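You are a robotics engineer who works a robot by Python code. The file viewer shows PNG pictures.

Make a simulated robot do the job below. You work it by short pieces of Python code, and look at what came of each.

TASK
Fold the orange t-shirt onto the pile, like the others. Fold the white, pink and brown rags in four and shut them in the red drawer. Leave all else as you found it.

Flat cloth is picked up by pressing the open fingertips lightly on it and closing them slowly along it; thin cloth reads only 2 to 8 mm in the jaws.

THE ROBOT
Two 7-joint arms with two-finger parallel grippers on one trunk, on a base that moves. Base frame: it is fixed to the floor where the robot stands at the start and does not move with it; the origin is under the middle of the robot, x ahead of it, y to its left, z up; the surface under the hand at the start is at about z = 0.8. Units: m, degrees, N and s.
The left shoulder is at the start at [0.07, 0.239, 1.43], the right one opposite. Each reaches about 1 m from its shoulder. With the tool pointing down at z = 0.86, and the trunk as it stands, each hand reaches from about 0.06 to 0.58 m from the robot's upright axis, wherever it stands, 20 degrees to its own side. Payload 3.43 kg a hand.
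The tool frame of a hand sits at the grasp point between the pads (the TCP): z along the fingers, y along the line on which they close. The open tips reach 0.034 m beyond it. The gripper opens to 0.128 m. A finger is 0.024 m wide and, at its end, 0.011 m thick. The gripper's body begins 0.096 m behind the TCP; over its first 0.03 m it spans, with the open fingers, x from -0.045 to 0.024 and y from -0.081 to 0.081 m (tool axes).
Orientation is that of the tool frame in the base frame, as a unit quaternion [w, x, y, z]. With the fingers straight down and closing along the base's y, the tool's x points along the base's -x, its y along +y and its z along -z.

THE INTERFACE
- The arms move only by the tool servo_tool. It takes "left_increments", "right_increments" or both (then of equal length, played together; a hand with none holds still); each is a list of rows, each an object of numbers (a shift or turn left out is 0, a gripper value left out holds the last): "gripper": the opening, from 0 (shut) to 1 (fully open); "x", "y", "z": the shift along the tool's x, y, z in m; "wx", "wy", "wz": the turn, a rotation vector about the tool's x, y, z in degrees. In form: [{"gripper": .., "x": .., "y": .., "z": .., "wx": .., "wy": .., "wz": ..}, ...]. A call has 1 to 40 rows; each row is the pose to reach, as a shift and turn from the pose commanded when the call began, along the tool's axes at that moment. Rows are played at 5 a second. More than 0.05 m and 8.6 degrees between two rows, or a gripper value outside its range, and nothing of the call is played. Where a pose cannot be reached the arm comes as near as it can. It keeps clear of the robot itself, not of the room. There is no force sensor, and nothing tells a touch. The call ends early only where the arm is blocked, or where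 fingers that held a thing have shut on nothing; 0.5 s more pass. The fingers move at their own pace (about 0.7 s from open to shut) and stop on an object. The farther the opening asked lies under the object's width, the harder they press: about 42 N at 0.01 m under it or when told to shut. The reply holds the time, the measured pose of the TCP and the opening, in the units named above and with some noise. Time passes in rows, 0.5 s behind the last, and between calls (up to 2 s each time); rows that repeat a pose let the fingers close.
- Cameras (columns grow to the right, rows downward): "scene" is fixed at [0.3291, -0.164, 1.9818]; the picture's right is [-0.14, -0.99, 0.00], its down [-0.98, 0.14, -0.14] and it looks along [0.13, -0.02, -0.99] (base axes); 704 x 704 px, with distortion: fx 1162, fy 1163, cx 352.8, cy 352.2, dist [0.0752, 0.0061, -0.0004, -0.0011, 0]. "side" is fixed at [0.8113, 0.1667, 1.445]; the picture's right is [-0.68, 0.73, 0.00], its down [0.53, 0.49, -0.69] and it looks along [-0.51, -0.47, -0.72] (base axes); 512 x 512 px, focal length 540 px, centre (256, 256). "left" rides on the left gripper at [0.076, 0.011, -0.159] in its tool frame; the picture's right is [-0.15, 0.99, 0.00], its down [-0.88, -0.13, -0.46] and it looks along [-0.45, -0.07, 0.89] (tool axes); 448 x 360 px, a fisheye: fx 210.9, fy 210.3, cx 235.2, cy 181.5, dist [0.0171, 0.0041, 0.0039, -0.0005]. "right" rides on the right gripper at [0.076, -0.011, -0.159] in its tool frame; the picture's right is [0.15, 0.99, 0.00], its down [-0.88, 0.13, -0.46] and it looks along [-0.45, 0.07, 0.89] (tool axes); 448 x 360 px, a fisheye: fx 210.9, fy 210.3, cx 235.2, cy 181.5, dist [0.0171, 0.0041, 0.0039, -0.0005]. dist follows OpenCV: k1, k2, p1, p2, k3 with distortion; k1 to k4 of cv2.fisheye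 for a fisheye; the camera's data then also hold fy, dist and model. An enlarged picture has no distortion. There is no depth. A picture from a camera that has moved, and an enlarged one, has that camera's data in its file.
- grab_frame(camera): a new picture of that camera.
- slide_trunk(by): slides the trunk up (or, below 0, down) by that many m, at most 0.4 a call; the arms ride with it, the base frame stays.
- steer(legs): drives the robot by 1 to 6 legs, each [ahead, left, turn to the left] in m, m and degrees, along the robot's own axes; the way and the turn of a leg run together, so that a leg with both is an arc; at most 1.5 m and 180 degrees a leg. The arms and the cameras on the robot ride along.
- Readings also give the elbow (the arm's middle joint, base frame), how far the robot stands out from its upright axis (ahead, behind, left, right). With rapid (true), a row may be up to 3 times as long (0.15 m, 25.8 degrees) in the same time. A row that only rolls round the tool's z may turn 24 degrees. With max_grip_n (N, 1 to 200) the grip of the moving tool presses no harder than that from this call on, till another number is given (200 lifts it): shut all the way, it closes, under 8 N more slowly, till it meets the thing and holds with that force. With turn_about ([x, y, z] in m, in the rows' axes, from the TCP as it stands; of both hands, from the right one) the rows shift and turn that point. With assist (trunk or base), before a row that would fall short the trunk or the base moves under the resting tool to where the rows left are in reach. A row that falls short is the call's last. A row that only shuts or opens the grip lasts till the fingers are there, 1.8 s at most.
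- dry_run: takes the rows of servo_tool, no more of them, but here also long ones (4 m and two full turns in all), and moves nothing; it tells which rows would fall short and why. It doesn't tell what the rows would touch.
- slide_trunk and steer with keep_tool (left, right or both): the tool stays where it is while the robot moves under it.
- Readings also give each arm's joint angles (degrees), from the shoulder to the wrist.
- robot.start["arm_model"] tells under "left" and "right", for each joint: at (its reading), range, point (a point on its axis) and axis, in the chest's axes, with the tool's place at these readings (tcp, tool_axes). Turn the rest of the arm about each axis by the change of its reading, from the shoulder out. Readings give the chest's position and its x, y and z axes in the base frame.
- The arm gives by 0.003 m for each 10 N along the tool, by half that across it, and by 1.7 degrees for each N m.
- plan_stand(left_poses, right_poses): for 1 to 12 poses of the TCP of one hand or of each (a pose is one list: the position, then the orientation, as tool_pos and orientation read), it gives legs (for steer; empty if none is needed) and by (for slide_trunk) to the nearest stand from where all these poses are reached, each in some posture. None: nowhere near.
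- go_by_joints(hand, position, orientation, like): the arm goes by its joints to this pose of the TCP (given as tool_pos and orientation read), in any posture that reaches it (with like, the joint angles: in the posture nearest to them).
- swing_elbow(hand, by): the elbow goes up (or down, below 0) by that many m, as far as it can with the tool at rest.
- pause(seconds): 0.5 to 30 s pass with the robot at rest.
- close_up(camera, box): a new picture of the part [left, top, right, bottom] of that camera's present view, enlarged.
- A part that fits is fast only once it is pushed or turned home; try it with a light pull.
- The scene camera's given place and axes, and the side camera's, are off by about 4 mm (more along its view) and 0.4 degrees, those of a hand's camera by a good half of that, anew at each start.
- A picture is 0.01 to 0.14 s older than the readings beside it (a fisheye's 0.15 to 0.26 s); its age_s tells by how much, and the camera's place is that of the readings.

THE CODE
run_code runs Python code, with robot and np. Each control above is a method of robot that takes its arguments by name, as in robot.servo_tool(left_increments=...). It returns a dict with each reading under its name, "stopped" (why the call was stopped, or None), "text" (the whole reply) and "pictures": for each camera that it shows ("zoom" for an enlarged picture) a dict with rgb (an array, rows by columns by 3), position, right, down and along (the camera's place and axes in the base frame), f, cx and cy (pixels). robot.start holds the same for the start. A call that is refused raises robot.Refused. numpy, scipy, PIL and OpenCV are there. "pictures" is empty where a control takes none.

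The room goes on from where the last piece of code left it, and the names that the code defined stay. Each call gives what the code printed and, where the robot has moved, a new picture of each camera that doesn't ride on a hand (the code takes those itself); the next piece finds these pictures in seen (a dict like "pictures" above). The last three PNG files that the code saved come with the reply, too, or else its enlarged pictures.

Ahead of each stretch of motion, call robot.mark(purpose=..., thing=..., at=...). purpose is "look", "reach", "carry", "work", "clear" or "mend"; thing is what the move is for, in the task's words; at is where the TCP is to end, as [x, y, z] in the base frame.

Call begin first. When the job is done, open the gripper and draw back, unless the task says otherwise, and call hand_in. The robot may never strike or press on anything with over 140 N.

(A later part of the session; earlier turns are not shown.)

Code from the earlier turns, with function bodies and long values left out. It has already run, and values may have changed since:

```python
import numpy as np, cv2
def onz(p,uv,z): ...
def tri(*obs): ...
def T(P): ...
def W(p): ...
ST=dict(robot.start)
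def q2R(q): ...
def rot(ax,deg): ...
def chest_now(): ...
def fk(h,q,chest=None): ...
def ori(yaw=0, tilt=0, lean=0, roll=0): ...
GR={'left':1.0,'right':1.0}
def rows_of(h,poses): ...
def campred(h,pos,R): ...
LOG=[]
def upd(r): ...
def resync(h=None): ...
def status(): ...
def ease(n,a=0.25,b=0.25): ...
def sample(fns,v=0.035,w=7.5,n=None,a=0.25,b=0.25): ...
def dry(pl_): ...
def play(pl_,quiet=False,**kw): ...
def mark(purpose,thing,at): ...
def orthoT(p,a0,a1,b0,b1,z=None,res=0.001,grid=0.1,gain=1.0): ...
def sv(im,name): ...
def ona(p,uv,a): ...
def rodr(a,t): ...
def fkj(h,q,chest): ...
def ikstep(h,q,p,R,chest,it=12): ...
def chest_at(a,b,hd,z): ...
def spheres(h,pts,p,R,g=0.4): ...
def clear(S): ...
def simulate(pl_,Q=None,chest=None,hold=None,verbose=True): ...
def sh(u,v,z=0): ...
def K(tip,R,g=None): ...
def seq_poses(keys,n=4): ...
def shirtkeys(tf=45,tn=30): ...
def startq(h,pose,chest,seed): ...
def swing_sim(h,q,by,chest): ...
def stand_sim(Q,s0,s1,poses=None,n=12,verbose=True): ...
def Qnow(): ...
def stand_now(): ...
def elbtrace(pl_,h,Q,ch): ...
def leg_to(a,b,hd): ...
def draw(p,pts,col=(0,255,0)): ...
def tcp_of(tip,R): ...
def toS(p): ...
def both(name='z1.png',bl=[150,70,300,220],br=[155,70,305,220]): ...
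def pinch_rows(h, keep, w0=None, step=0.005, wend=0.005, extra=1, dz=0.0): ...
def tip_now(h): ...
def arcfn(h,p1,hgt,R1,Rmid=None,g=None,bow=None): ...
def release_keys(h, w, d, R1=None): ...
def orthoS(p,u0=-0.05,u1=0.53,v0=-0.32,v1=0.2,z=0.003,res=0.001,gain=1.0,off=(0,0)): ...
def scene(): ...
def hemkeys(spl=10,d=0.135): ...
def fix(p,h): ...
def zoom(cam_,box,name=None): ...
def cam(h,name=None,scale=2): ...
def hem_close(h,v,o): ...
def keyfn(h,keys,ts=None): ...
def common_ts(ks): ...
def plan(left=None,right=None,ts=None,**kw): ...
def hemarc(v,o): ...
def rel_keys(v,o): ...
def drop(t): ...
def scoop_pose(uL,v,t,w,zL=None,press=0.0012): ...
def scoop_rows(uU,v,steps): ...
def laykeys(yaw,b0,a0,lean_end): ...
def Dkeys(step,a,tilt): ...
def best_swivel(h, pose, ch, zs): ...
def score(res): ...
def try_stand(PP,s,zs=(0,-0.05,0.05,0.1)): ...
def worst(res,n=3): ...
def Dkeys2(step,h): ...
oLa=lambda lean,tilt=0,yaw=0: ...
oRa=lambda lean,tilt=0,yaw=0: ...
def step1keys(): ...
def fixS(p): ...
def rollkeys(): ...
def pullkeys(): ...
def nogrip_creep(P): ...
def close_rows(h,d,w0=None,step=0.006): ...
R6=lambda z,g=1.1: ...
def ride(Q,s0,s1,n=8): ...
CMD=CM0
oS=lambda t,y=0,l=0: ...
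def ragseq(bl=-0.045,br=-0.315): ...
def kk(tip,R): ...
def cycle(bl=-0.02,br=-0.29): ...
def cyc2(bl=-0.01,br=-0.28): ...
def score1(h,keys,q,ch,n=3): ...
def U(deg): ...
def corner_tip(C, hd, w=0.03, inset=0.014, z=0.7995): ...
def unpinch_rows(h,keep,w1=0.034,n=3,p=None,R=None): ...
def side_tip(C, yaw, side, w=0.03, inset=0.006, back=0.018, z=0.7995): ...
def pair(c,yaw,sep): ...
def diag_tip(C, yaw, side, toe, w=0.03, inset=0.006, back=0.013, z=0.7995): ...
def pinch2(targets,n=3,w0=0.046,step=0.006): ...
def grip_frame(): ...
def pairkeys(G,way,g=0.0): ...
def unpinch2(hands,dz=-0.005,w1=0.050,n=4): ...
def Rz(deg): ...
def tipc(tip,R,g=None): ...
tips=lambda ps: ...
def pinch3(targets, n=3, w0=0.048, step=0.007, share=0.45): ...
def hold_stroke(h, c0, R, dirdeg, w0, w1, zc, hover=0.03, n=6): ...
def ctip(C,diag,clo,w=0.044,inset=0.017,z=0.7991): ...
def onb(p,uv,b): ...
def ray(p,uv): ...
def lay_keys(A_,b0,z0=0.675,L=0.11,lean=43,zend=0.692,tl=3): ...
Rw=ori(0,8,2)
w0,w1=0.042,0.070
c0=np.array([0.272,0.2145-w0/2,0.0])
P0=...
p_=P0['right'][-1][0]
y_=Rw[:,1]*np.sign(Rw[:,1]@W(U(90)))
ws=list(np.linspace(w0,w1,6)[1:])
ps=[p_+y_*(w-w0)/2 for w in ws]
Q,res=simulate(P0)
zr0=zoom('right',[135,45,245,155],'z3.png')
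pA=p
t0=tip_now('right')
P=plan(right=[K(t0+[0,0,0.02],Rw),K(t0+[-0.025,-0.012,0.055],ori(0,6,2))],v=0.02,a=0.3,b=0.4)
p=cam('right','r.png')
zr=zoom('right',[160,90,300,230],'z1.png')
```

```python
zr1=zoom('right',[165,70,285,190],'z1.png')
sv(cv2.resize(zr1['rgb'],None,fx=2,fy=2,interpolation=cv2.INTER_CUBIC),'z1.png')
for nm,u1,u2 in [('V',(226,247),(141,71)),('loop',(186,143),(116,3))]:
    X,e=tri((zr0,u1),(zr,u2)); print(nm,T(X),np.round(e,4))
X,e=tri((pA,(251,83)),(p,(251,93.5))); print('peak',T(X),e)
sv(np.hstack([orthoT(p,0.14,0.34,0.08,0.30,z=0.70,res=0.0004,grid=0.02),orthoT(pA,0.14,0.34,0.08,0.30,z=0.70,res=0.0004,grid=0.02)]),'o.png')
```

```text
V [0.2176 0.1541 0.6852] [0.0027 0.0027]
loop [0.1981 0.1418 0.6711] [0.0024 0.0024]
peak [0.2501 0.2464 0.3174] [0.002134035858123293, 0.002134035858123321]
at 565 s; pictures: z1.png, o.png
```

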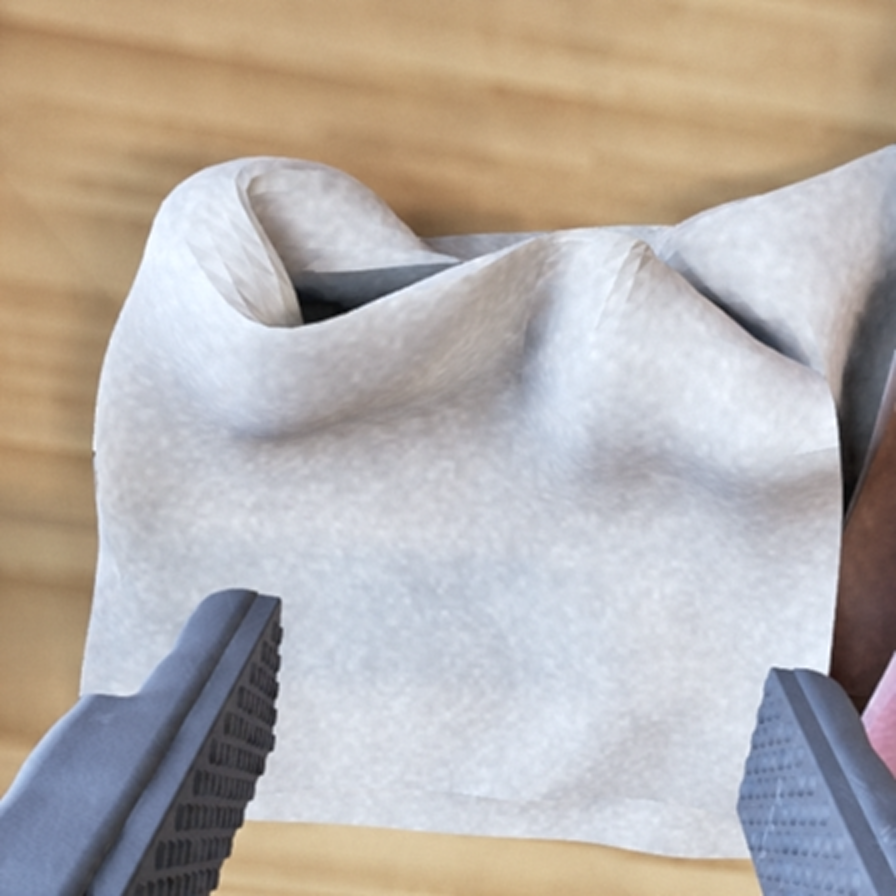

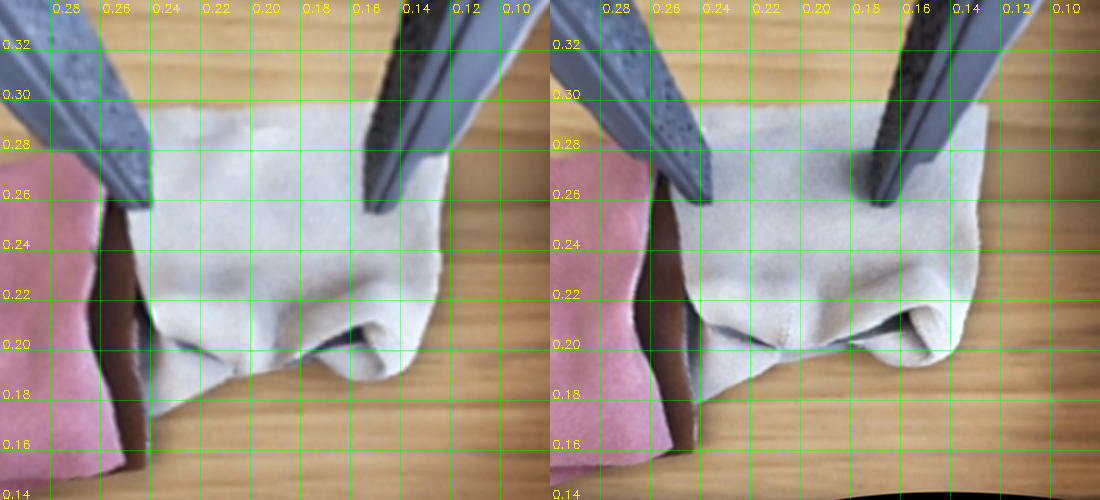

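```python
for nm in ['start']:
    print({k:v for k,v in ST.items() if k not in('pictures','text')})
print(ST['text'][:1500])
for L in LOG:
    tp_=T(L['right_tool_pos'])
    if tp_[2]<0.76 and tp_[0]<0.36 and abs(tp_[1]-0.217)<0.01: print(round(L['t'],1),tp_,L['right_width'],L['right_joint angles'],T(list(L['robot x, y, heading'][:2])+[0])[:2],L['robot x, y, heading'][2]+24.1,L['chest position'][2])
```

```text
{'stopped': None, 't': 564.5, 'left_tool_pos': [0.7309, -0.0031, 0.9794], 'left_orientation': [0.293, 0.416, 0.849, -0.143], 'left_width': 0.0503, 'left_joint angles': [53.0, 65.8, -77.7, 105.3, 41.7, -42.6, 45.8], 'left_elbow': [0.565, 0.424, 1.276], 'right_tool_pos': [0.3067, 0.0749, 0.7652], 'right_orientation': [0.057, 0.208, 0.976, 0.006], 'right_width': 0.0703, 'right_joint angles': [45.9, -9.4, -114.9, 89.5, 38.8, -76.8, 97.6], 'right_elbow': [0.154, -0.224, 1.093], 'trunk travel left (down, up)': [-0.874, 0.066], 'robot x, y, heading': [-0.0228, 0.1178, -41.7], 'stands out': [0.68, 0.3, 0.7, 0.3], 'chest position': [-0.0167, 0.1204, 1.3933], 'chest axes': [[0.7479, -0.6638, -0.0031], [0.6638, 0.7479, -0.0024], [0.0039, -0.0002, 1.0]], 'arm_model': {'left': {'at': [46.1, -4.42, -57.21, 70.57, 35.84, -100.28, 56.08], 'range': [[-66.0, 170.0], [-23.0, 147.0], [-147.0, 147.0], [2.0, 144.0], [-164.0, 164.0], [-115.0, 115.0], [-172.0, 172.0]], 'point': [[0.0653, 0.1663, 0.0002], [0.0653, 0.2425, 0.0001], [0.1579, 0.2324, -0.0885], [0.3847, 0.1815, -0.2807], [0.4624, 0.1003, -0.2869], [0.5879, -0.0864, -0.2448], [0.5882, -0.0866, -0.2998]], 'axis': [[0.0, -1.0, 0.0021], [0.6911, 0.0015, 0.7228], [-0.7206, 0.0786, 0.6888], [-0.6111, -0.5412, -0.5776], [-0.5484, 0.8157, -0.184], [-0.8296, -0.5584, -0.0026], [-0.0053, 0.0032, 1.0]], 'slides': [False, False, False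, False, False, False, False], 'tcp': [0.5892, -0.0872, -0.4808], 'tool_axes': [[-1.0, -0.0005, -0.0053], [-0.0005, 1.0, -0.0032], [0.0053, -0.0032, -1.0]]}, 'right': {'at': [13.3, 62.9, -30.96, 122.92, 59.34, -91.77, 42.88], 'range': [[-66.0, 170.0], [-23.0, 147.0], [-147.0, 147.0], [2.0, 144.0], [-164.0, 164.0], [-115.0, 115.0], [-172.0, 172.0]], 'point': [[0.0653, -0.1602, 0.0009], [0.0653, -0.2364, 0.0011], [0.0789, -0.3509, -0.0556], [0.1415, -0.6105, -0.1959], [0.2399, -0.5575, -0.2087], [0.4074, -0.4017, -0.2011], [0.4078, -0.4019, -0.2561]], 'axis': [[0.0, -1.0, 0.0021], [-0.9724, -0.0005, -0.2333], [0.1062, -0.8912, -0.441], [0.3222, -0.3887, 0.8632], [0.7319, 0.6806, 0.0333], [0.6808, -0.7324, 0.0067], [0.0064, -0.0032, -1.0]], 'slides': [False, False, False, False, False, False, False], 'tcp': [0.4089, -0.4025, -0.4371], 'tool_axes': [[-1.0, -0.0005, -0.0064], [-0.0005, 1.0, -0.0033], [0.0064, -0.0032, -1.0]]}}, "left joints allow a turn about the tool's z of": [260.0, -230.0], "right joints allow a turn about the tool's z of": [110.0, -90.0]}
t: 564.5
left_tool_pos: [0.7309, -0.0031, 0.9794]
left_orientation: [0.293, 0.416, 0.849, -0.143]
left_width: 0.0503
left_joint angles: [53.0, 65.8, -77.7, 105.3, 41.7, -42.6, 45.8]
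left_elbow: [0.565, 0.424, 1.276]
right_tool_pos: [0.3067, 0.0749, 0.7652]
right_orientation: [0.057, 0.208, 0.976, 0.006]
right_width: 0.0703
right_joint angles: [45.9, -9.4, -114.9, 89.5, 38.8, -76.8, 97.6]
right_elbow: [0.154, -0.224, 1.093]
right joints allow a turn about the tool's z of: [110.0, -90.0]
trunk travel left (down, up): [-0.874, 0.066]
robot x, y, heading: [-0.0228, 0.1178, -41.7]
stands out: [0.68, 0.3, 0.7, 0.3]
chest position: [-0.0167, 0.1204, 1.3933]
chest axes: [[0.7479, -0.6638, -0.0031], [0.6638, 0.7479, -0.0024], [0.0039, -0.0002, 1.0]]
218.0 [0.3339 0.2198 0.7369] 0.0118 [36.3, -10.4, -102.1, 74.8, 23.5, -71.7, -7.6] [-0.0689  0.0982] -17.6 1.3938
221.4 [0.12   0.2204 0.7368] 0.0118 [22.9, -4.3, -114.3, 95.4, 5.7, -87.1, 8.7] [-0.0689  0.0982] -17.6 1.3938
222.6 [0.1032 0.2204 0.7374] 0.0118 [22.0, -4.1, -113.5, 96.1, 8.5, -87.8, 7.8] [-0.0689  0.0982] -17.6 1.3938
224.1 [0.0623 0.2205 0.7385] 0.0118 [19.9, -3.1, -111.9, 97.6, 14.4, -88.3, 6.3] [-0.0689  0.0982] -17.6 1.3937
393.1 [0.2598 0.2135 0.7122] 0.1117 [29.2, -9.4, -97.9, 75.0, 26.7, -78.5, 77.0] [-0.069   0.0982] -17.6 1.3936
at 565 s; pictures: none, as the robot has not moved
```

```python
g26=0.028/0.128
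Rh=oRa(5,3)
print(tcp_of((0.064,0.217,0.703),Rh),tcp_of((0.343,0.217,0.703),oRa(5,15)))
keys=[K((0.225,0.20,0.79),ori(0,5,4,-15),0.055/0.128),K((0.15,0.21,0.825),ori(0,4,5,-55),0.04/0.128),K((0.072,0.217,0.805),Rh,g26),K((0.065,0.217,0.77),Rh,g26)]
push=[K((0.064,0.217,0.703),Rh),K((0.15,0.217,0.703),oRa(5,4)),K((0.26,0.217,0.703),oRa(5,10)),K((0.349,0.217,0.703),oRa(5,15))]
P=plan(right=keys,v=0.03,w=8,a=0.25,b=0.35); Q,res=simulate(P); print({k:v for k,v in res.items() if 'drawer' in k or 'trunk' in k})
P2=plan(right=keys+push,v=0.03); Q,res=simulate(P2); print(res['right table']); r_=dry(P2)
```

```text
[0.0622 0.2198 0.7373] [0.3342 0.2199 0.7362]
sim 16 rows: {'right lim': (3.01, 13, 'j2'), 'right trunk': (-0.046, 15, '')}
   right [  49.  -20. -135.  109.   38.  -80.   41.] elbow [ 0.2445 -0.0696  1.1148]
{'right drawer': (0.173, 0, 'body'), 'right drawerF': (0.108, 15, 'body'), 'right drawerR': (0.122, 0, 'body'), 'right drawerL': (0.171, 0, 'body'), 'right trunk': (-0.046, 15, '')}
sim 42 rows: {'right lim': (3.627, 21, 'j2'), 'right table': (0.024, 41, 'body'), 'right pile': (0.035, 41, 'body'), 'right drawerF': (0.033, 32, 'body'), 'right trunk': (-0.046, 25, '')}
   right [  56.  -19. -131.   75.   43.  -56.   17.] elbow [ 0.2792 -0.0817  1.1565]
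(0.024, 41, 'body')
42 rows: every row is in reach
at 565 s; pictures: scene, side
```

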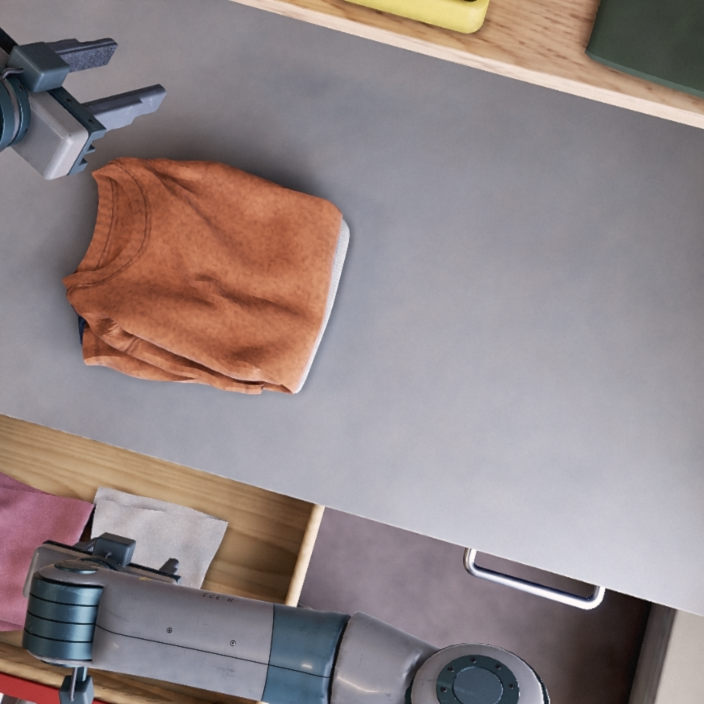

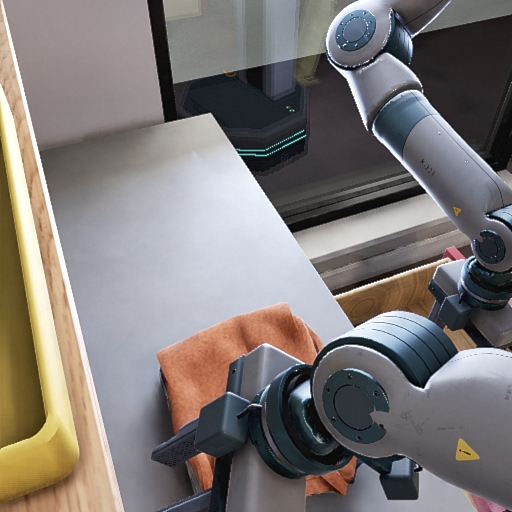

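```python
mark('reach','red drawer',tcp_of((0.064,0.217,0.703),Rh))
r=play(P)
p=cam('right','r.png'); sv(orthoT(p,0.0,0.2,0.1,0.34,z=0.72,res=0.0004,grid=0.02),'o.png')
```

```text
t 568.1 stopped None robot [-0.0689  0.0982] -17.6 chest z 1.3938
  left tcp [0.6687 0.2958 0.9794] cmd [0.6692 0.2958 0.9786] rerr 0.1 w 0.0503 elb [0.3426 0.6177 1.276 ] [53.0, 65.7, -77.7, 105.2, 41.7, -42.6, 45.7]
  right tcp [0.0627 0.2191 0.8043] cmd [0.0632 0.2198 0.8043] rerr 0.1 w 0.0281 elb [ 0.1763 -0.115   1.047 ] [36.0, -10.8, -123.0, 107.7, 30.1, -90.1, 25.8]
at 568 s; pictures: scene, side, r.png, o.png
```

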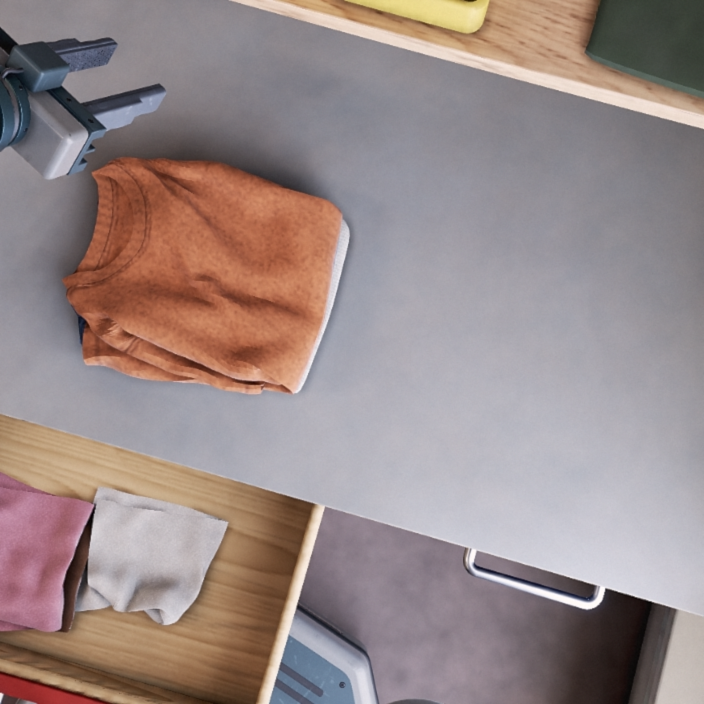

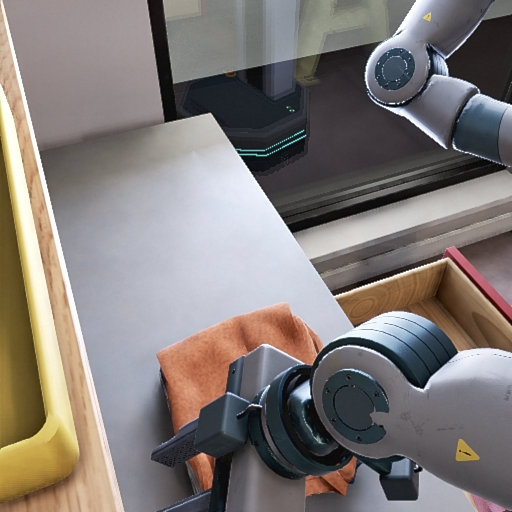

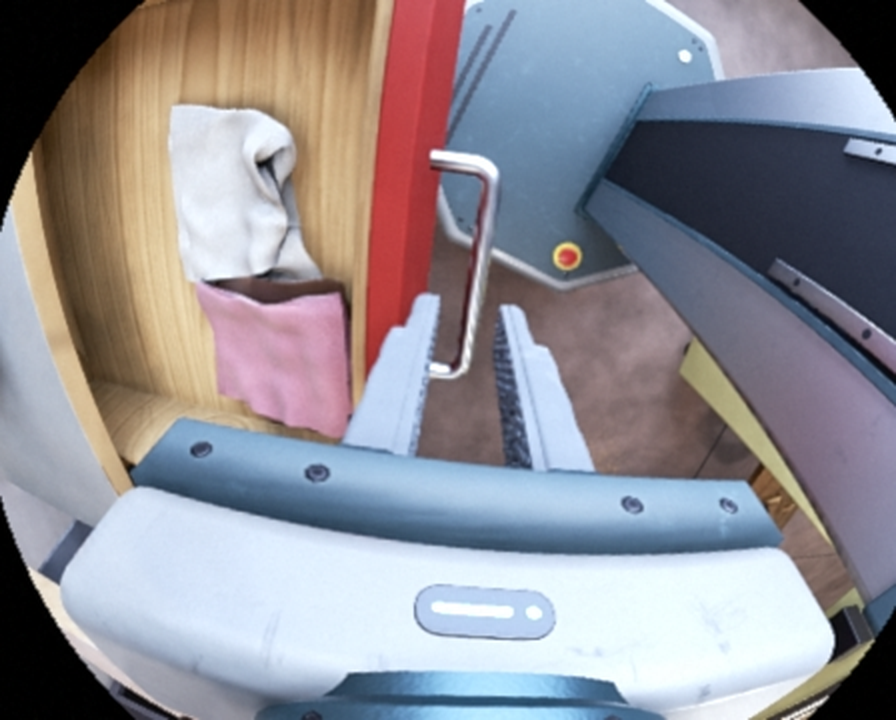

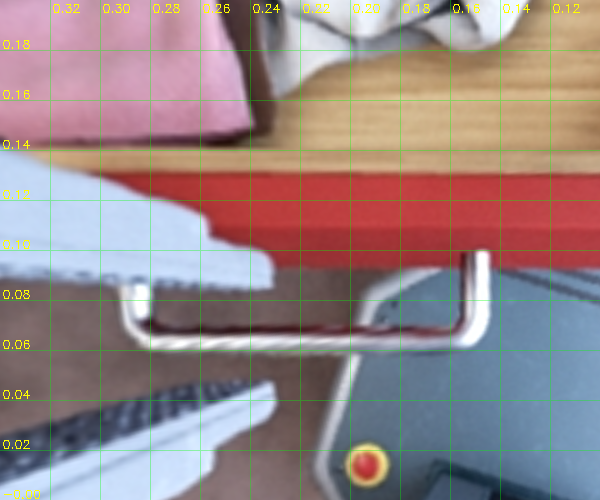

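```python
zr=zoom('right',[70,40,190,230],'z1.png'); sv(cv2.resize(zr['rgb'],None,fx=2,fy=2,interpolation=cv2.INTER_CUBIC),'z1.png')
zs=fixS(zoom('scene',[0,440,240,680],'z2.png')); print(zr['rgb'].shape)
```

```text
(448, 448, 3)
at 568 s; pictures: z1.png, z2.png
```

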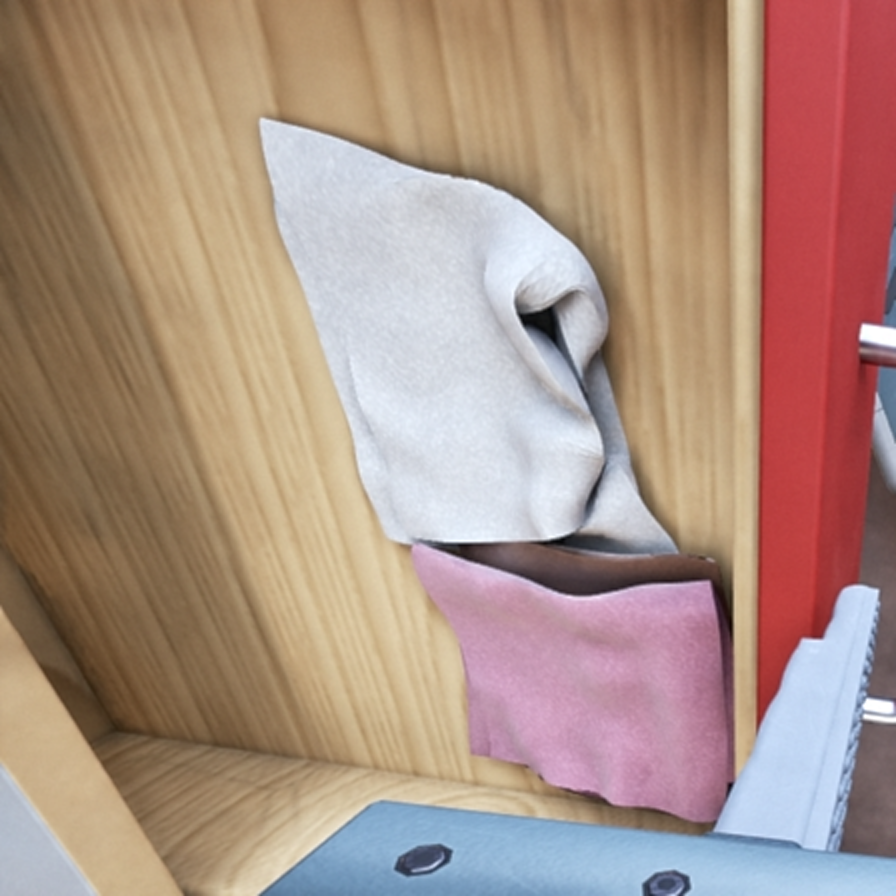

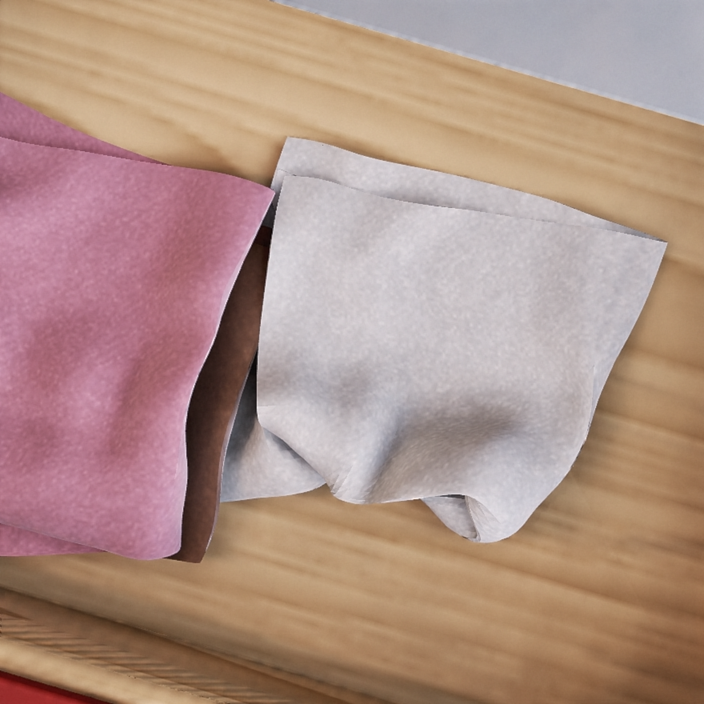

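```python
for nm,u1,u2 in [('spine far',(667,241),(260,119)),('V rim',(470,494),(517,305)),('loop',(478,538),(583,290)),('peak',(335,492),(600,455)),('L1 corner',(288,137),(390,538)),('pink spine far',(274,192),(412,545)),('pink spine near',(178,552),(710,581)),('brown spine near',(203,562),(718,562))]:
    X,e=tri((zs,u1),(zr,np.array(u2)/2)); print(nm,T(X),np.round(e,4))
```

```text
spine far [0.312  0.117  0.6769] [0.0003 0.0003]
V rim [0.2077 0.1554 0.7195] [0.0005 0.0005]
loop [0.192  0.1494 0.7073] [0.0003 0.0003]
peak [0.1934 0.2036 0.7057] [0.0007 0.0007]
L1 corner [0.3103 0.265  0.6754] [0.0009 0.0009]
pink spine far [0.2899 0.2609 0.6883] [0.0012 0.0012]
pink spine near [0.1566 0.253  0.6958] [0.0019 0.0019]
brown spine near [0.1546 0.2447 0.692 ] [0.001 0.001]
at 568 s; pictures: none, as the robot has not moved
```

```python
for L in LOG:
    if 355<L['t']<402:
        R_=q2R(L['right_orientation']); y=T(R_[:,1]); z_=T(R_[:,2])
        print(round(L['t'],1),T(L['right_tool_pos']),L['right_width'],'ydir %.0f'%np.degrees(np.arctan2(y[1],y[0])),'z',z_.round(2))
zr2=zoom('right',[115,55,165,105],'z1.png'); sv(cv2.resize(zr2['rgb'],None,fx=1.6,fy=1.6,interpolation=cv2.INTER_CUBIC),'z1.png')
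zs2=fixS(zoom('scene',[90,545,210,665],'z2.png'))
```

```text
355.1 [ 0.5247 -0.0999  0.8375] 0.0022 ydir 90 z [ 0.16 -0.   -0.99]
356.9 [ 0.5239 -0.0896  0.8496] 0.0363 ydir 90 z [ 0.16 -0.   -0.99]
359.5 [ 0.5275 -0.1005  0.8375] 0.0033 ydir 90 z [ 0.16  0.01 -0.99]
360.8 [ 0.5258 -0.1123  0.8978] 0.0033 ydir 90 z [ 0.16  0.01 -0.99]
366.9 [0.2721 0.2491 0.9685] 0.0033 ydir 90 z [ 0.15  0.59 -0.8 ]
372.0 [0.2778 0.0464 0.8038] 0.0033 ydir 90 z [ 0.16  0.05 -0.99]
374.5 [0.2613 0.1724 0.7245] 0.0033 ydir 95 z [ 0.15  0.01 -0.99]
375.2 [0.2611 0.1729 0.7166] 0.0033 ydir 95 z [ 0.15  0.01 -0.99]
376.8 [0.2593 0.1973 0.7143] 0.0666 ydir 95 z [ 0.15  0.02 -0.99]
378.6 [0.2687 0.1422 0.8356] 0.0514 ydir 90 z [ 0.16  0.21 -0.96]
382.1 [0.2743 0.19   0.7115] 0.0115 ydir -180 z [-0.05  0.   -1.  ]
384.0 [0.2323 0.1899 0.7126] 0.0999 ydir 180 z [-0.04  0.   -1.  ]
389.8 [0.2472 0.1887 0.7633] 0.0348 ydir 93 z [ 0.11  0.03 -0.99]
393.1 [0.2598 0.2135 0.7122] 0.1117 ydir 90 z [ 0.07  0.03 -1.  ]
395.2 [0.2524 0.1142 0.8447] 0.0603 ydir 90 z [ 0.1   0.17 -0.98]
398.3 [ 0.193  -0.1483  0.8254] 0.047 ydir 120 z [ 0.18  0.1  -0.98]
400.7 [ 0.1928 -0.1484  0.8254] 0.047 ydir 120 z [ 0.18  0.1  -0.98]
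at 568 s; pictures: z1.png, z2.png
```

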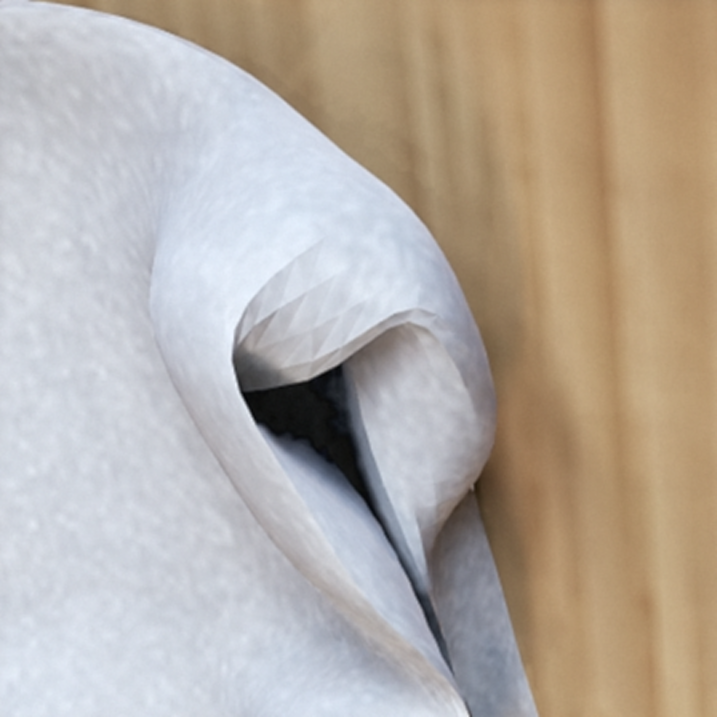

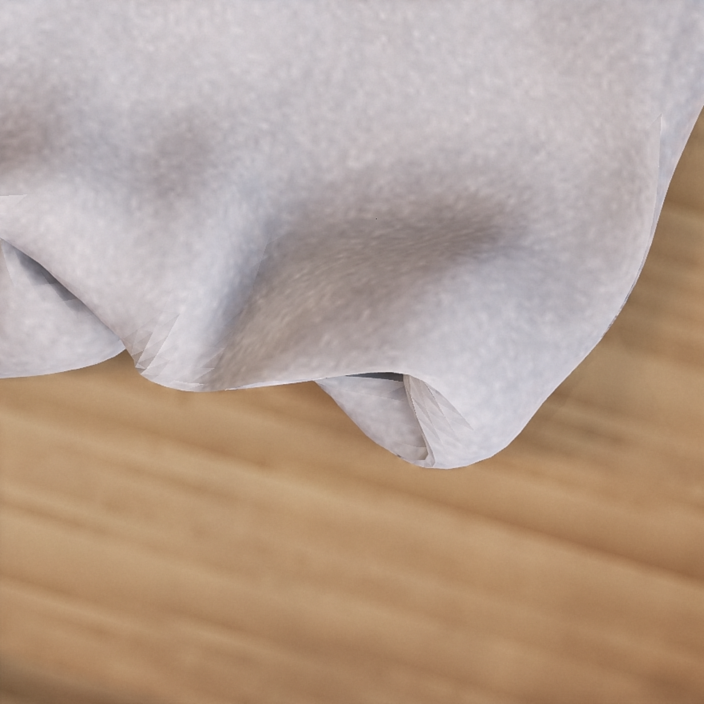

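```python
Rw=ori(37,-2,6,-90); w0,w1=0.026,0.112
hold=np.array([0.268,0.196,0]); c0=hold+U(-143)*w0/2
keys=[K((0.072,0.216,0.805),oRa(5,2),w0/0.128),K((0.15,0.205,0.815),ori(18,0,6,-90),w0/0.128),K((c0[0]-0.008,c0[1],0.765),Rw,w0/0.128),K((c0[0],c0[1],0.71),Rw,w0/0.128),K((c0[0],c0[1],0.6742),Rw,w0/0.128)]
P0=plan(right=keys,v=0.032,a=0.2,b=0.3)
p_=P0['right'][-1][0]; y_=Rw[:,1]*np.sign(Rw[:,1]@W(U(-143))); print(T(y_))
ws=list(np.linspace(w0,w1,10)[1:]); ps=[p_+y_*(w-w0)/2 for w in ws]
P0['right']+=[(q,Rw,w/0.128) for q,w in zip(ps+[ps[-1]+np.array([0,0,0.0004])],[w0]+ws)]
Q,res=simulate(P0); print({k:v for k,v in res.items() if 'drawer' in k or 'table' in k}); r_=dry(P0)
print(np.array([T(q+R@[0,0,0.034]) for q,R,g in P0['right']]).round(3))
```

```text
[-0.796  -0.6044  0.0347]
sim 26 rows: {'right lim': (11.003, 15, 'j2'), 'right table': (0.023, 15, 'body'), 'right drawerF': (0.039, 24, 'body'), 'right trunk': (-0.05, 0, '')}
   right [  49.   -8. -122.   83.   54.  -62.  -35.] elbow [ 0.242  -0.1525  1.1042]
{'right table': (0.023, 15, 'body'), 'right drawer': (0.11, 15, 'body'), 'right drawerF': (0.039, 24, 'body'), 'right drawerR': (0.085, 24, 'body'), 'right drawerL': (0.162, 15, 'body')}
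26 rows: every row is in reach
[[0.065 0.223 0.778]
 [0.068 0.222 0.796]
 [0.075 0.221 0.807]
 [0.093 0.219 0.812]
 [0.118 0.216 0.814]
 [0.143 0.212 0.816]
 [0.168 0.208 0.813]
 [0.196 0.203 0.804]
 [0.222 0.198 0.79 ]
 [0.241 0.194 0.774]
 [0.248 0.194 0.756]
 [0.252 0.194 0.73 ]
 [0.253 0.194 0.707]
 [0.253 0.194 0.689]
 [0.253 0.194 0.679]
 [0.253 0.194 0.675]
 [0.25  0.191 0.675]
 [0.246 0.188 0.675]
 [0.242 0.185 0.675]
 [0.238 0.182 0.676]
 [0.234 0.179 0.676]
 [0.231 0.176 0.676]
 [0.227 0.173 0.676]
 [0.223 0.171 0.676]
 [0.219 0.168 0.676]
 [0.219 0.168 0.677]]
at 568 s; pictures: scene, side
```

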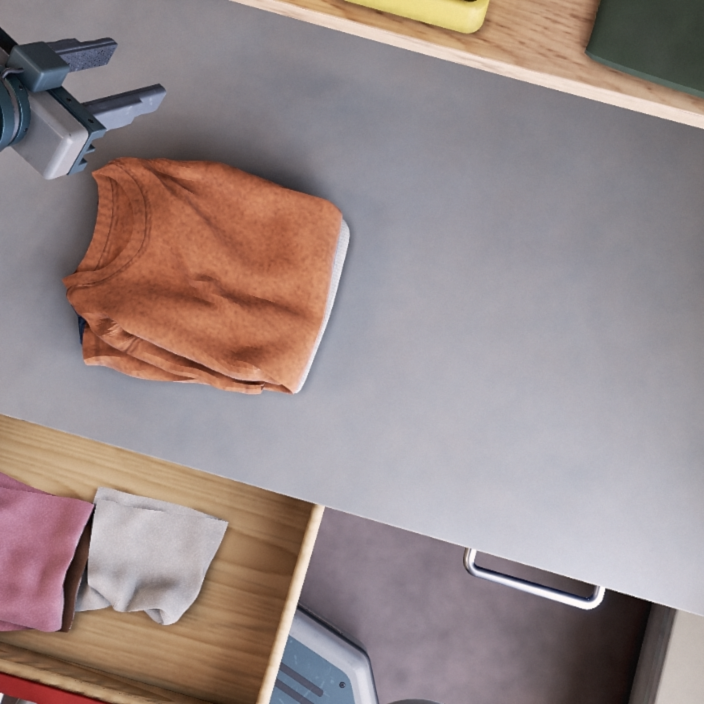

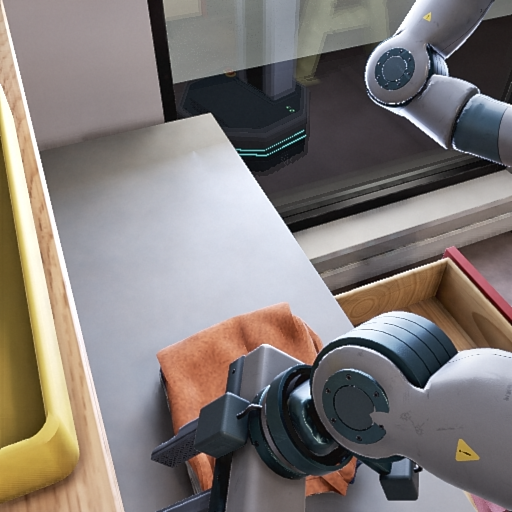

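```python
mark('mend','white rag',T(P0['right'][-1][0]))
r=play(P0)
p=cam('right','r.png'); zr=zoom('right',[170,70,350,250],'z1.png')
```

```text
t 573.5 stopped None robot [-0.0689  0.0982] -17.6 chest z 1.3936
  left tcp [0.6684 0.2955 0.9795] cmd [0.6692 0.2958 0.9786] rerr 0.1 w 0.0503 elb [0.3426 0.6177 1.276 ] [53.0, 65.8, -77.7, 105.3, 41.7, -42.6, 45.8]
  right tcp [0.2228 0.1665 0.712 ] cmd [0.2223 0.1655 0.7106] rerr 0.8 w 0.1121 elb [ 0.2383 -0.1531  1.1   ] [47.9, -8.3, -121.8, 82.7, 52.1, -62.9, -34.3]
at 574 s; pictures: scene, side, r.png, z1.png
```

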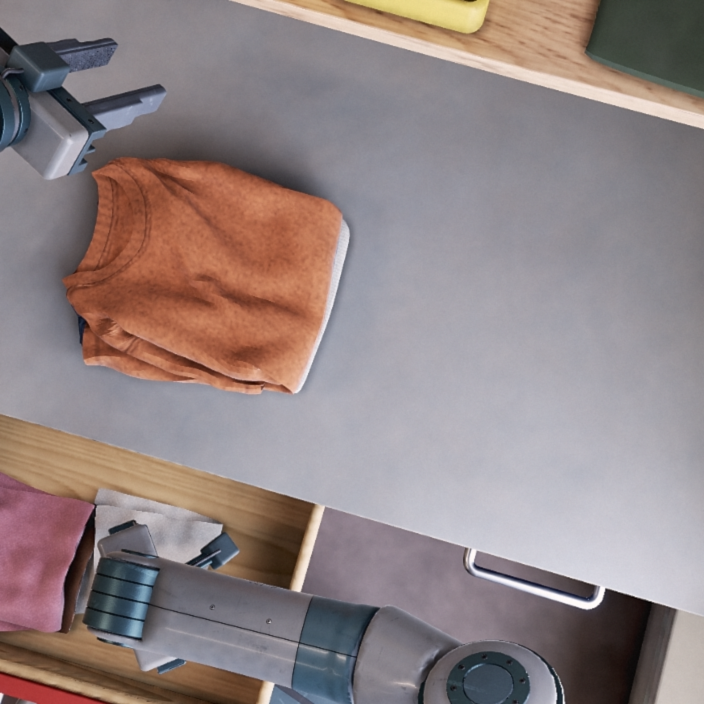

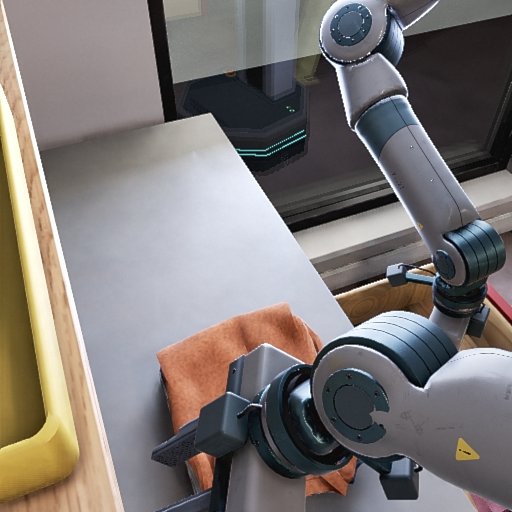

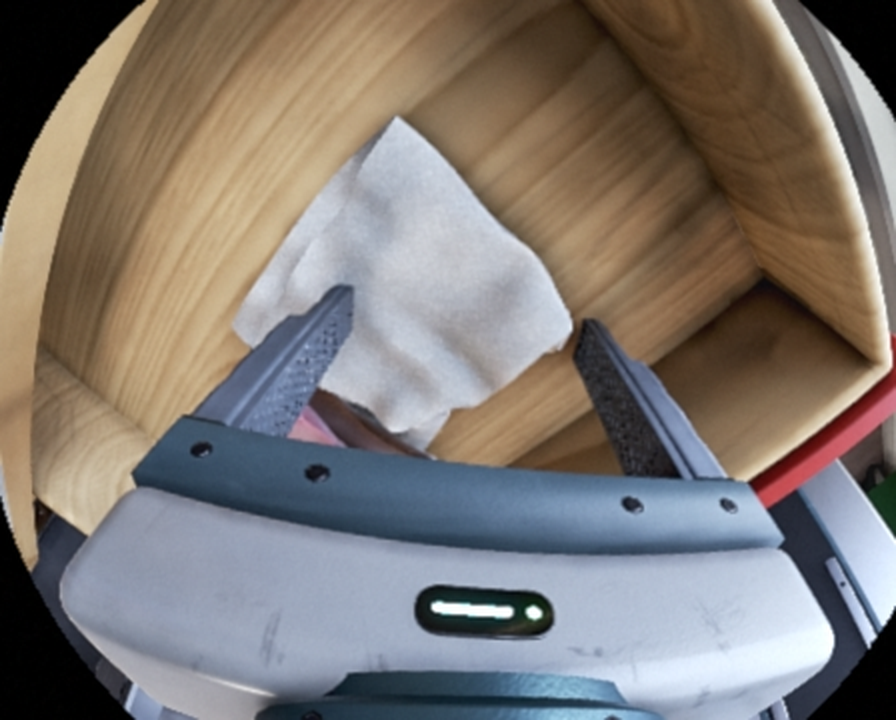

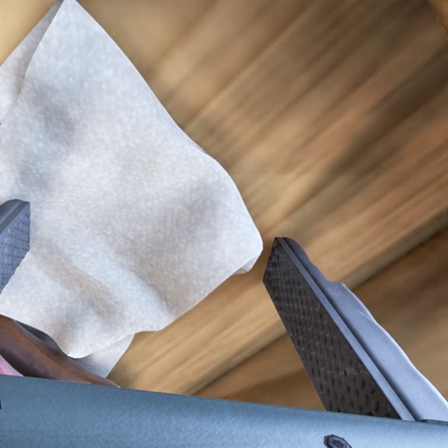

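```python
pB=p; zB=zoom('right',[180,90,320,230],'z3.png')
t0=tip_now('right')
P=plan(right=[K(t0+[0,0,0.03],Rw),K((0.205,0.175,0.77),ori(30,-1,6,-90),0.08/0.128),K((0.14,0.20,0.812),ori(12,1,5,-90),0.045/0.128)],v=0.032,a=0.3,b=0.35)
Q,res=simulate(P)
mark('reach','red drawer',tcp_of((0.064,0.217,0.703),Rh))
r=play(P)
p=cam('right','r.png'); zr=zoom('right',[120,70,260,210],'z1.png'); sv(cv2.resize(zr['rgb'],None,fx=2,fy=2,interpolation=cv2.INTER_CUBIC),'z1.png')
zs=fixS(zoom('scene',[0,440,240,680],'z2.png'))
```

```text
sim 9 rows: {'right lim': (14.487, 8, 'j2'), 'right drawerF': (0.044, 0, 'body'), 'right trunk': (-0.006, 8, '')}
   right [  47.   -9. -116.  111.   43.  -87.    9.] elbow [ 0.2377 -0.1446  1.0986]
t 575.8 stopped None robot [-0.0689  0.0982] -17.6 chest z 1.3937
  left tcp [0.6686 0.2955 0.9795] cmd [0.6692 0.2958 0.9786] rerr 0.1 w 0.0503 elb [0.3426 0.6177 1.276 ] [53.0, 65.7, -77.7, 105.3, 41.7, -42.6, 45.7]
  right tcp [0.1375 0.202  0.8463] cmd [0.1388 0.2026 0.8464] rerr 0.4 w 0.0448 elb [ 0.2329 -0.1434  1.095 ] [46.3, -9.1, -115.7, 110.1, 42.1, -87.1, 9.3]
at 576 s; pictures: scene, side, r.png, z1.png, z2.png
```

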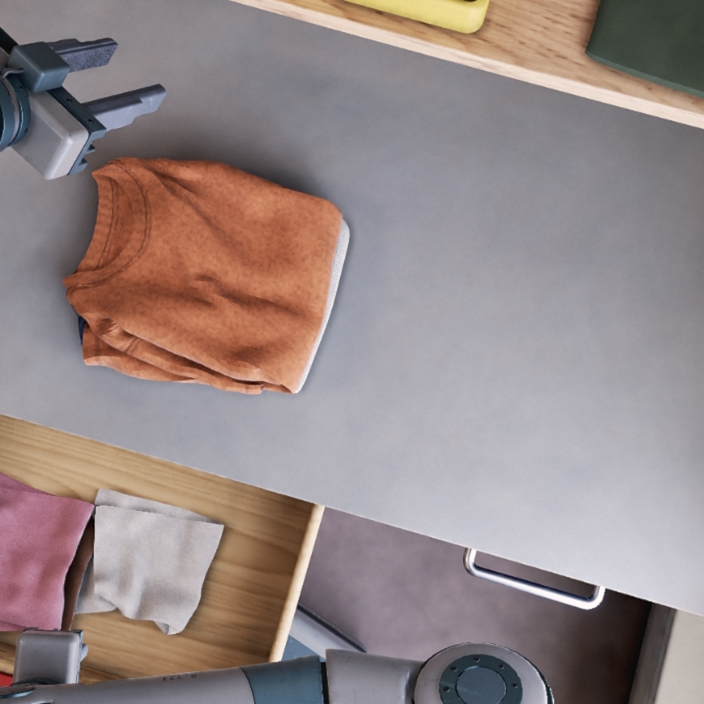

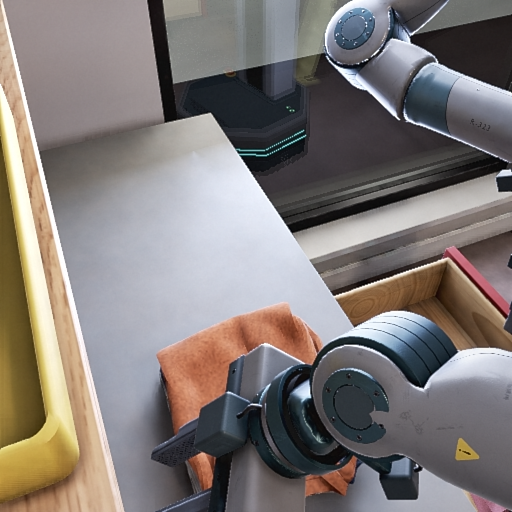

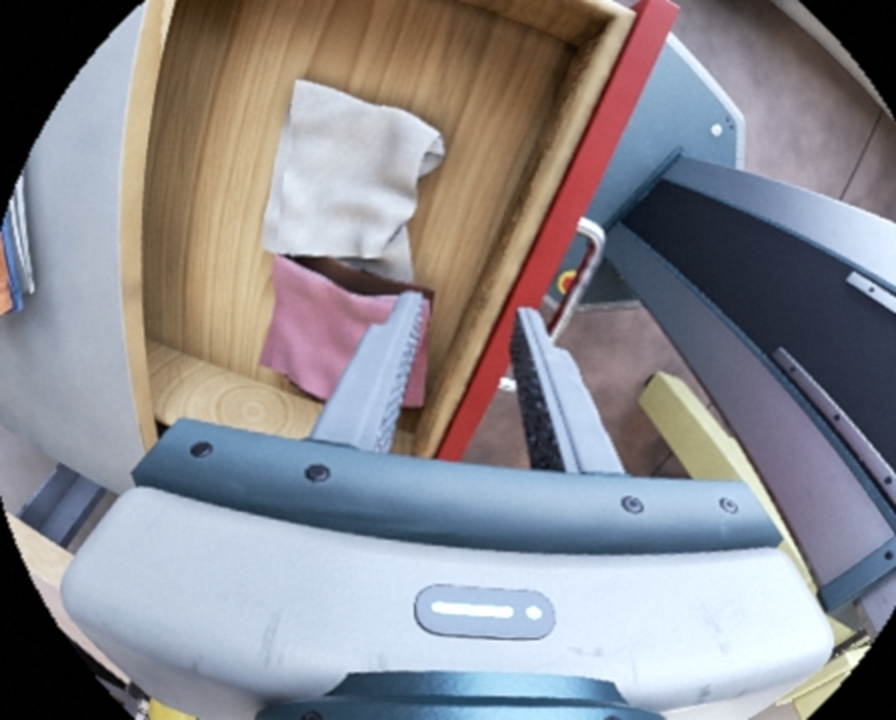

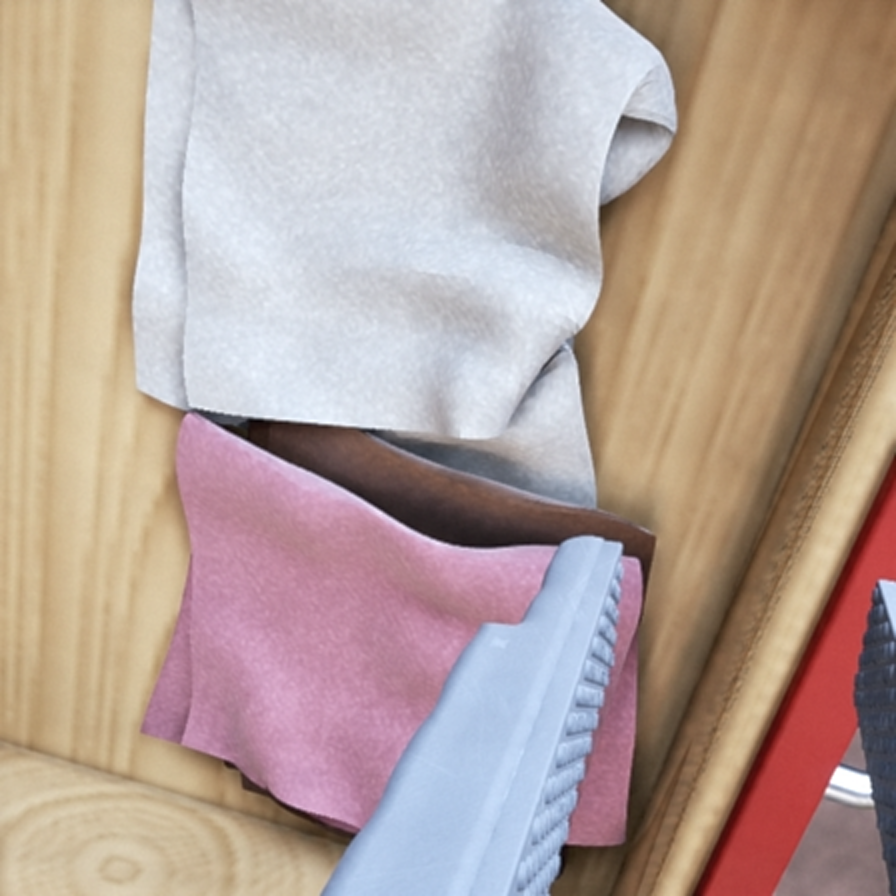

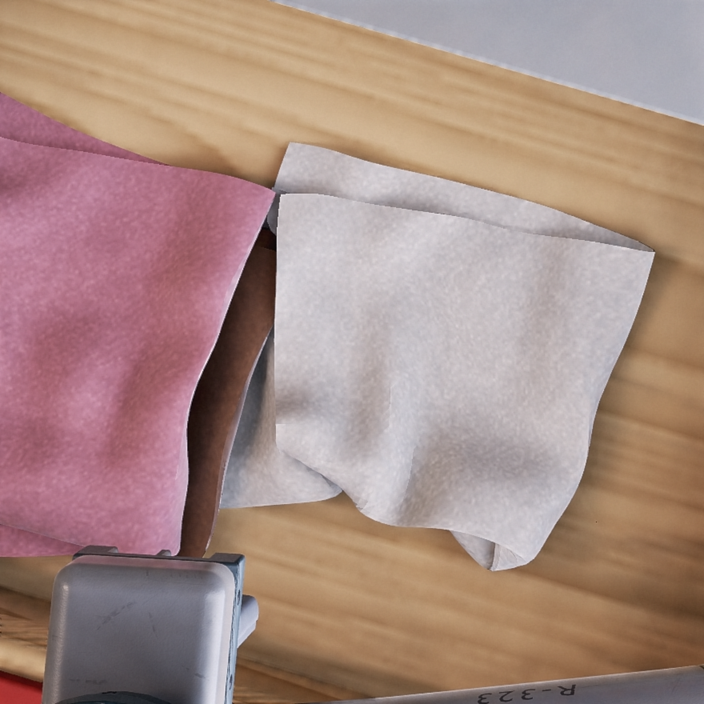

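```python
for nm,u1,u2 in [('rim',(495,543),(622,115)),('rim2',(452,530),(600,205)),('loop',(493,570),(675,130)),('peak',(365,512),(590,310)),('L4 near corner',(277,445),(505,430)),('L1 corner',(290,142),(138,388)),('pink spine far',(274,192),(188,413)),('pink spine mid',(190,400),(450,543))]:
    X,e=tri((zs,u1),(zr,np.array(u2)/2)); print(nm,T(X),np.round(e,4))
zr3=zoom('right',[170,40,240,110],'z3.png')
```

```text
rim [0.1933 0.1423 0.7164] [0.0008 0.0008]
rim2 [0.1931 0.16   0.7171] [0.0023 0.0023]
loop [0.1821 0.1421 0.7024] [0.001 0.001]
peak [0.1895 0.1908 0.7021] [0.0015 0.0015]
L4 near corner [0.2032 0.2302 0.6976] [0.0012 0.0012]
L1 corner [0.309  0.2629 0.6796] [0.001 0.001]
pink spine far [0.2902 0.2607 0.6897] [0.0012 0.0012]
pink spine mid [0.2101 0.2656 0.7023] [0.0004 0.0004]
at 576 s; pictures: z3.png
```

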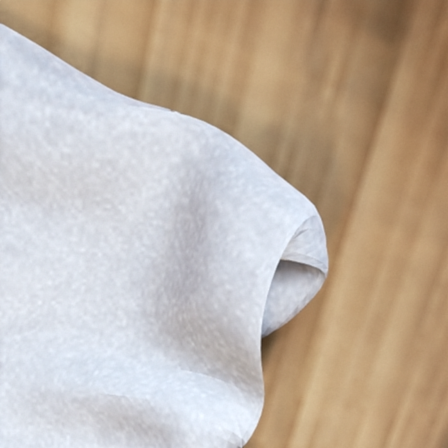

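```python
print(T(onz(zs,[(528,562),(548,535),(570,490),(590,440),(605,380),(653,252)],0.693)))
Rw=ori(0,5,3); w0=0.058
keys=[K((0.175,0.175,0.80),ori(0,3,4,-42),0.052/0.128),K((0.205,0.143,0.738),Rw,w0/0.128)]
P=plan(right=keys,v=0.03,w=8,a=0.25,b=0.3); Q,res=simulate(P); print({k:v for k,v in res.items() if 'drawer' in k or 'table' in k})
print(np.array([T(q+R@[0,0,0.034]) for q,R,g in P['right']]).round(3))
```

```text
[[0.1869 0.1307 0.693 ]
 [0.1982 0.1265 0.693 ]
 [0.2159 0.1235 0.693 ]
 [0.2352 0.1216 0.693 ]
 [0.2576 0.1226 0.693 ]
 [0.3072 0.119  0.693 ]]
sim 16 rows: {'right lim': (14.85, 0, 'j2'), 'right trunk': (-0.005, 0, '')}
   right [ 24.   4. -91. 102.  20. -92.  76.] elbow [ 0.0921 -0.1946  1.0022]
{'right table': (0.136, 15, 'motor'), 'right drawer': (0.172, 15, 'body'), 'right drawerF': (0.101, 15, 'body'), 'right drawerR': (0.092, 15, 'body'), 'right drawerL': (0.219, 15, 'body')}
[[0.14  0.205 0.812]
 [0.143 0.204 0.812]
 [0.147 0.202 0.812]
 [0.152 0.199 0.811]
 [0.157 0.196 0.81 ]
 [0.163 0.192 0.808]
 [0.168 0.188 0.806]
 [0.174 0.183 0.803]
 [0.179 0.179 0.8  ]
 [0.185 0.173 0.795]
 [0.191 0.167 0.785]
 [0.197 0.16  0.773]
 [0.202 0.154 0.76 ]
 [0.207 0.148 0.749]
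 [0.21  0.144 0.741]
 [0.211 0.143 0.738]]
at 576 s; pictures: none, as the robot has not moved
```

```python
keys=[K((0.172,0.175,0.80),ori(0,3,4,-42),0.052/0.128),K((0.195,0.143,0.735),Rw,w0/0.128)]
P=plan(right=keys,v=0.03,w=8.3,a=0.2,b=0.25)
mark('mend','white rag',tcp_of((0.2,0.143,0.684),Rw))
r=play(P)
p=cam('right','r.png'); zr=zoom('right',[185,85,325,225],'z1.png'); sv(cv2.resize(zr['rgb'],None,fx=2,fy=2,interpolation=cv2.INTER_CUBIC),'z1.png')
```

```text
t 579.1 stopped None robot [-0.0689  0.0982] -17.6 chest z 1.3936
  left tcp [0.6686 0.2956 0.9795] cmd [0.6692 0.2958 0.9786] rerr 0.1 w 0.0503 elb [0.3426 0.6177 1.276 ] [53.0, 65.7, -77.7, 105.2, 41.8, -42.5, 45.7]
  right tcp [0.1966 0.1406 0.7696] cmd [0.1978 0.1412 0.7693] rerr 0.1 w 0.057 elb [ 0.0823 -0.1987  0.997 ] [22.7, 4.5, -91.4, 102.1, 18.3, -92.2, 76.6]
at 579 s; pictures: scene, side, r.png, z1.png
```

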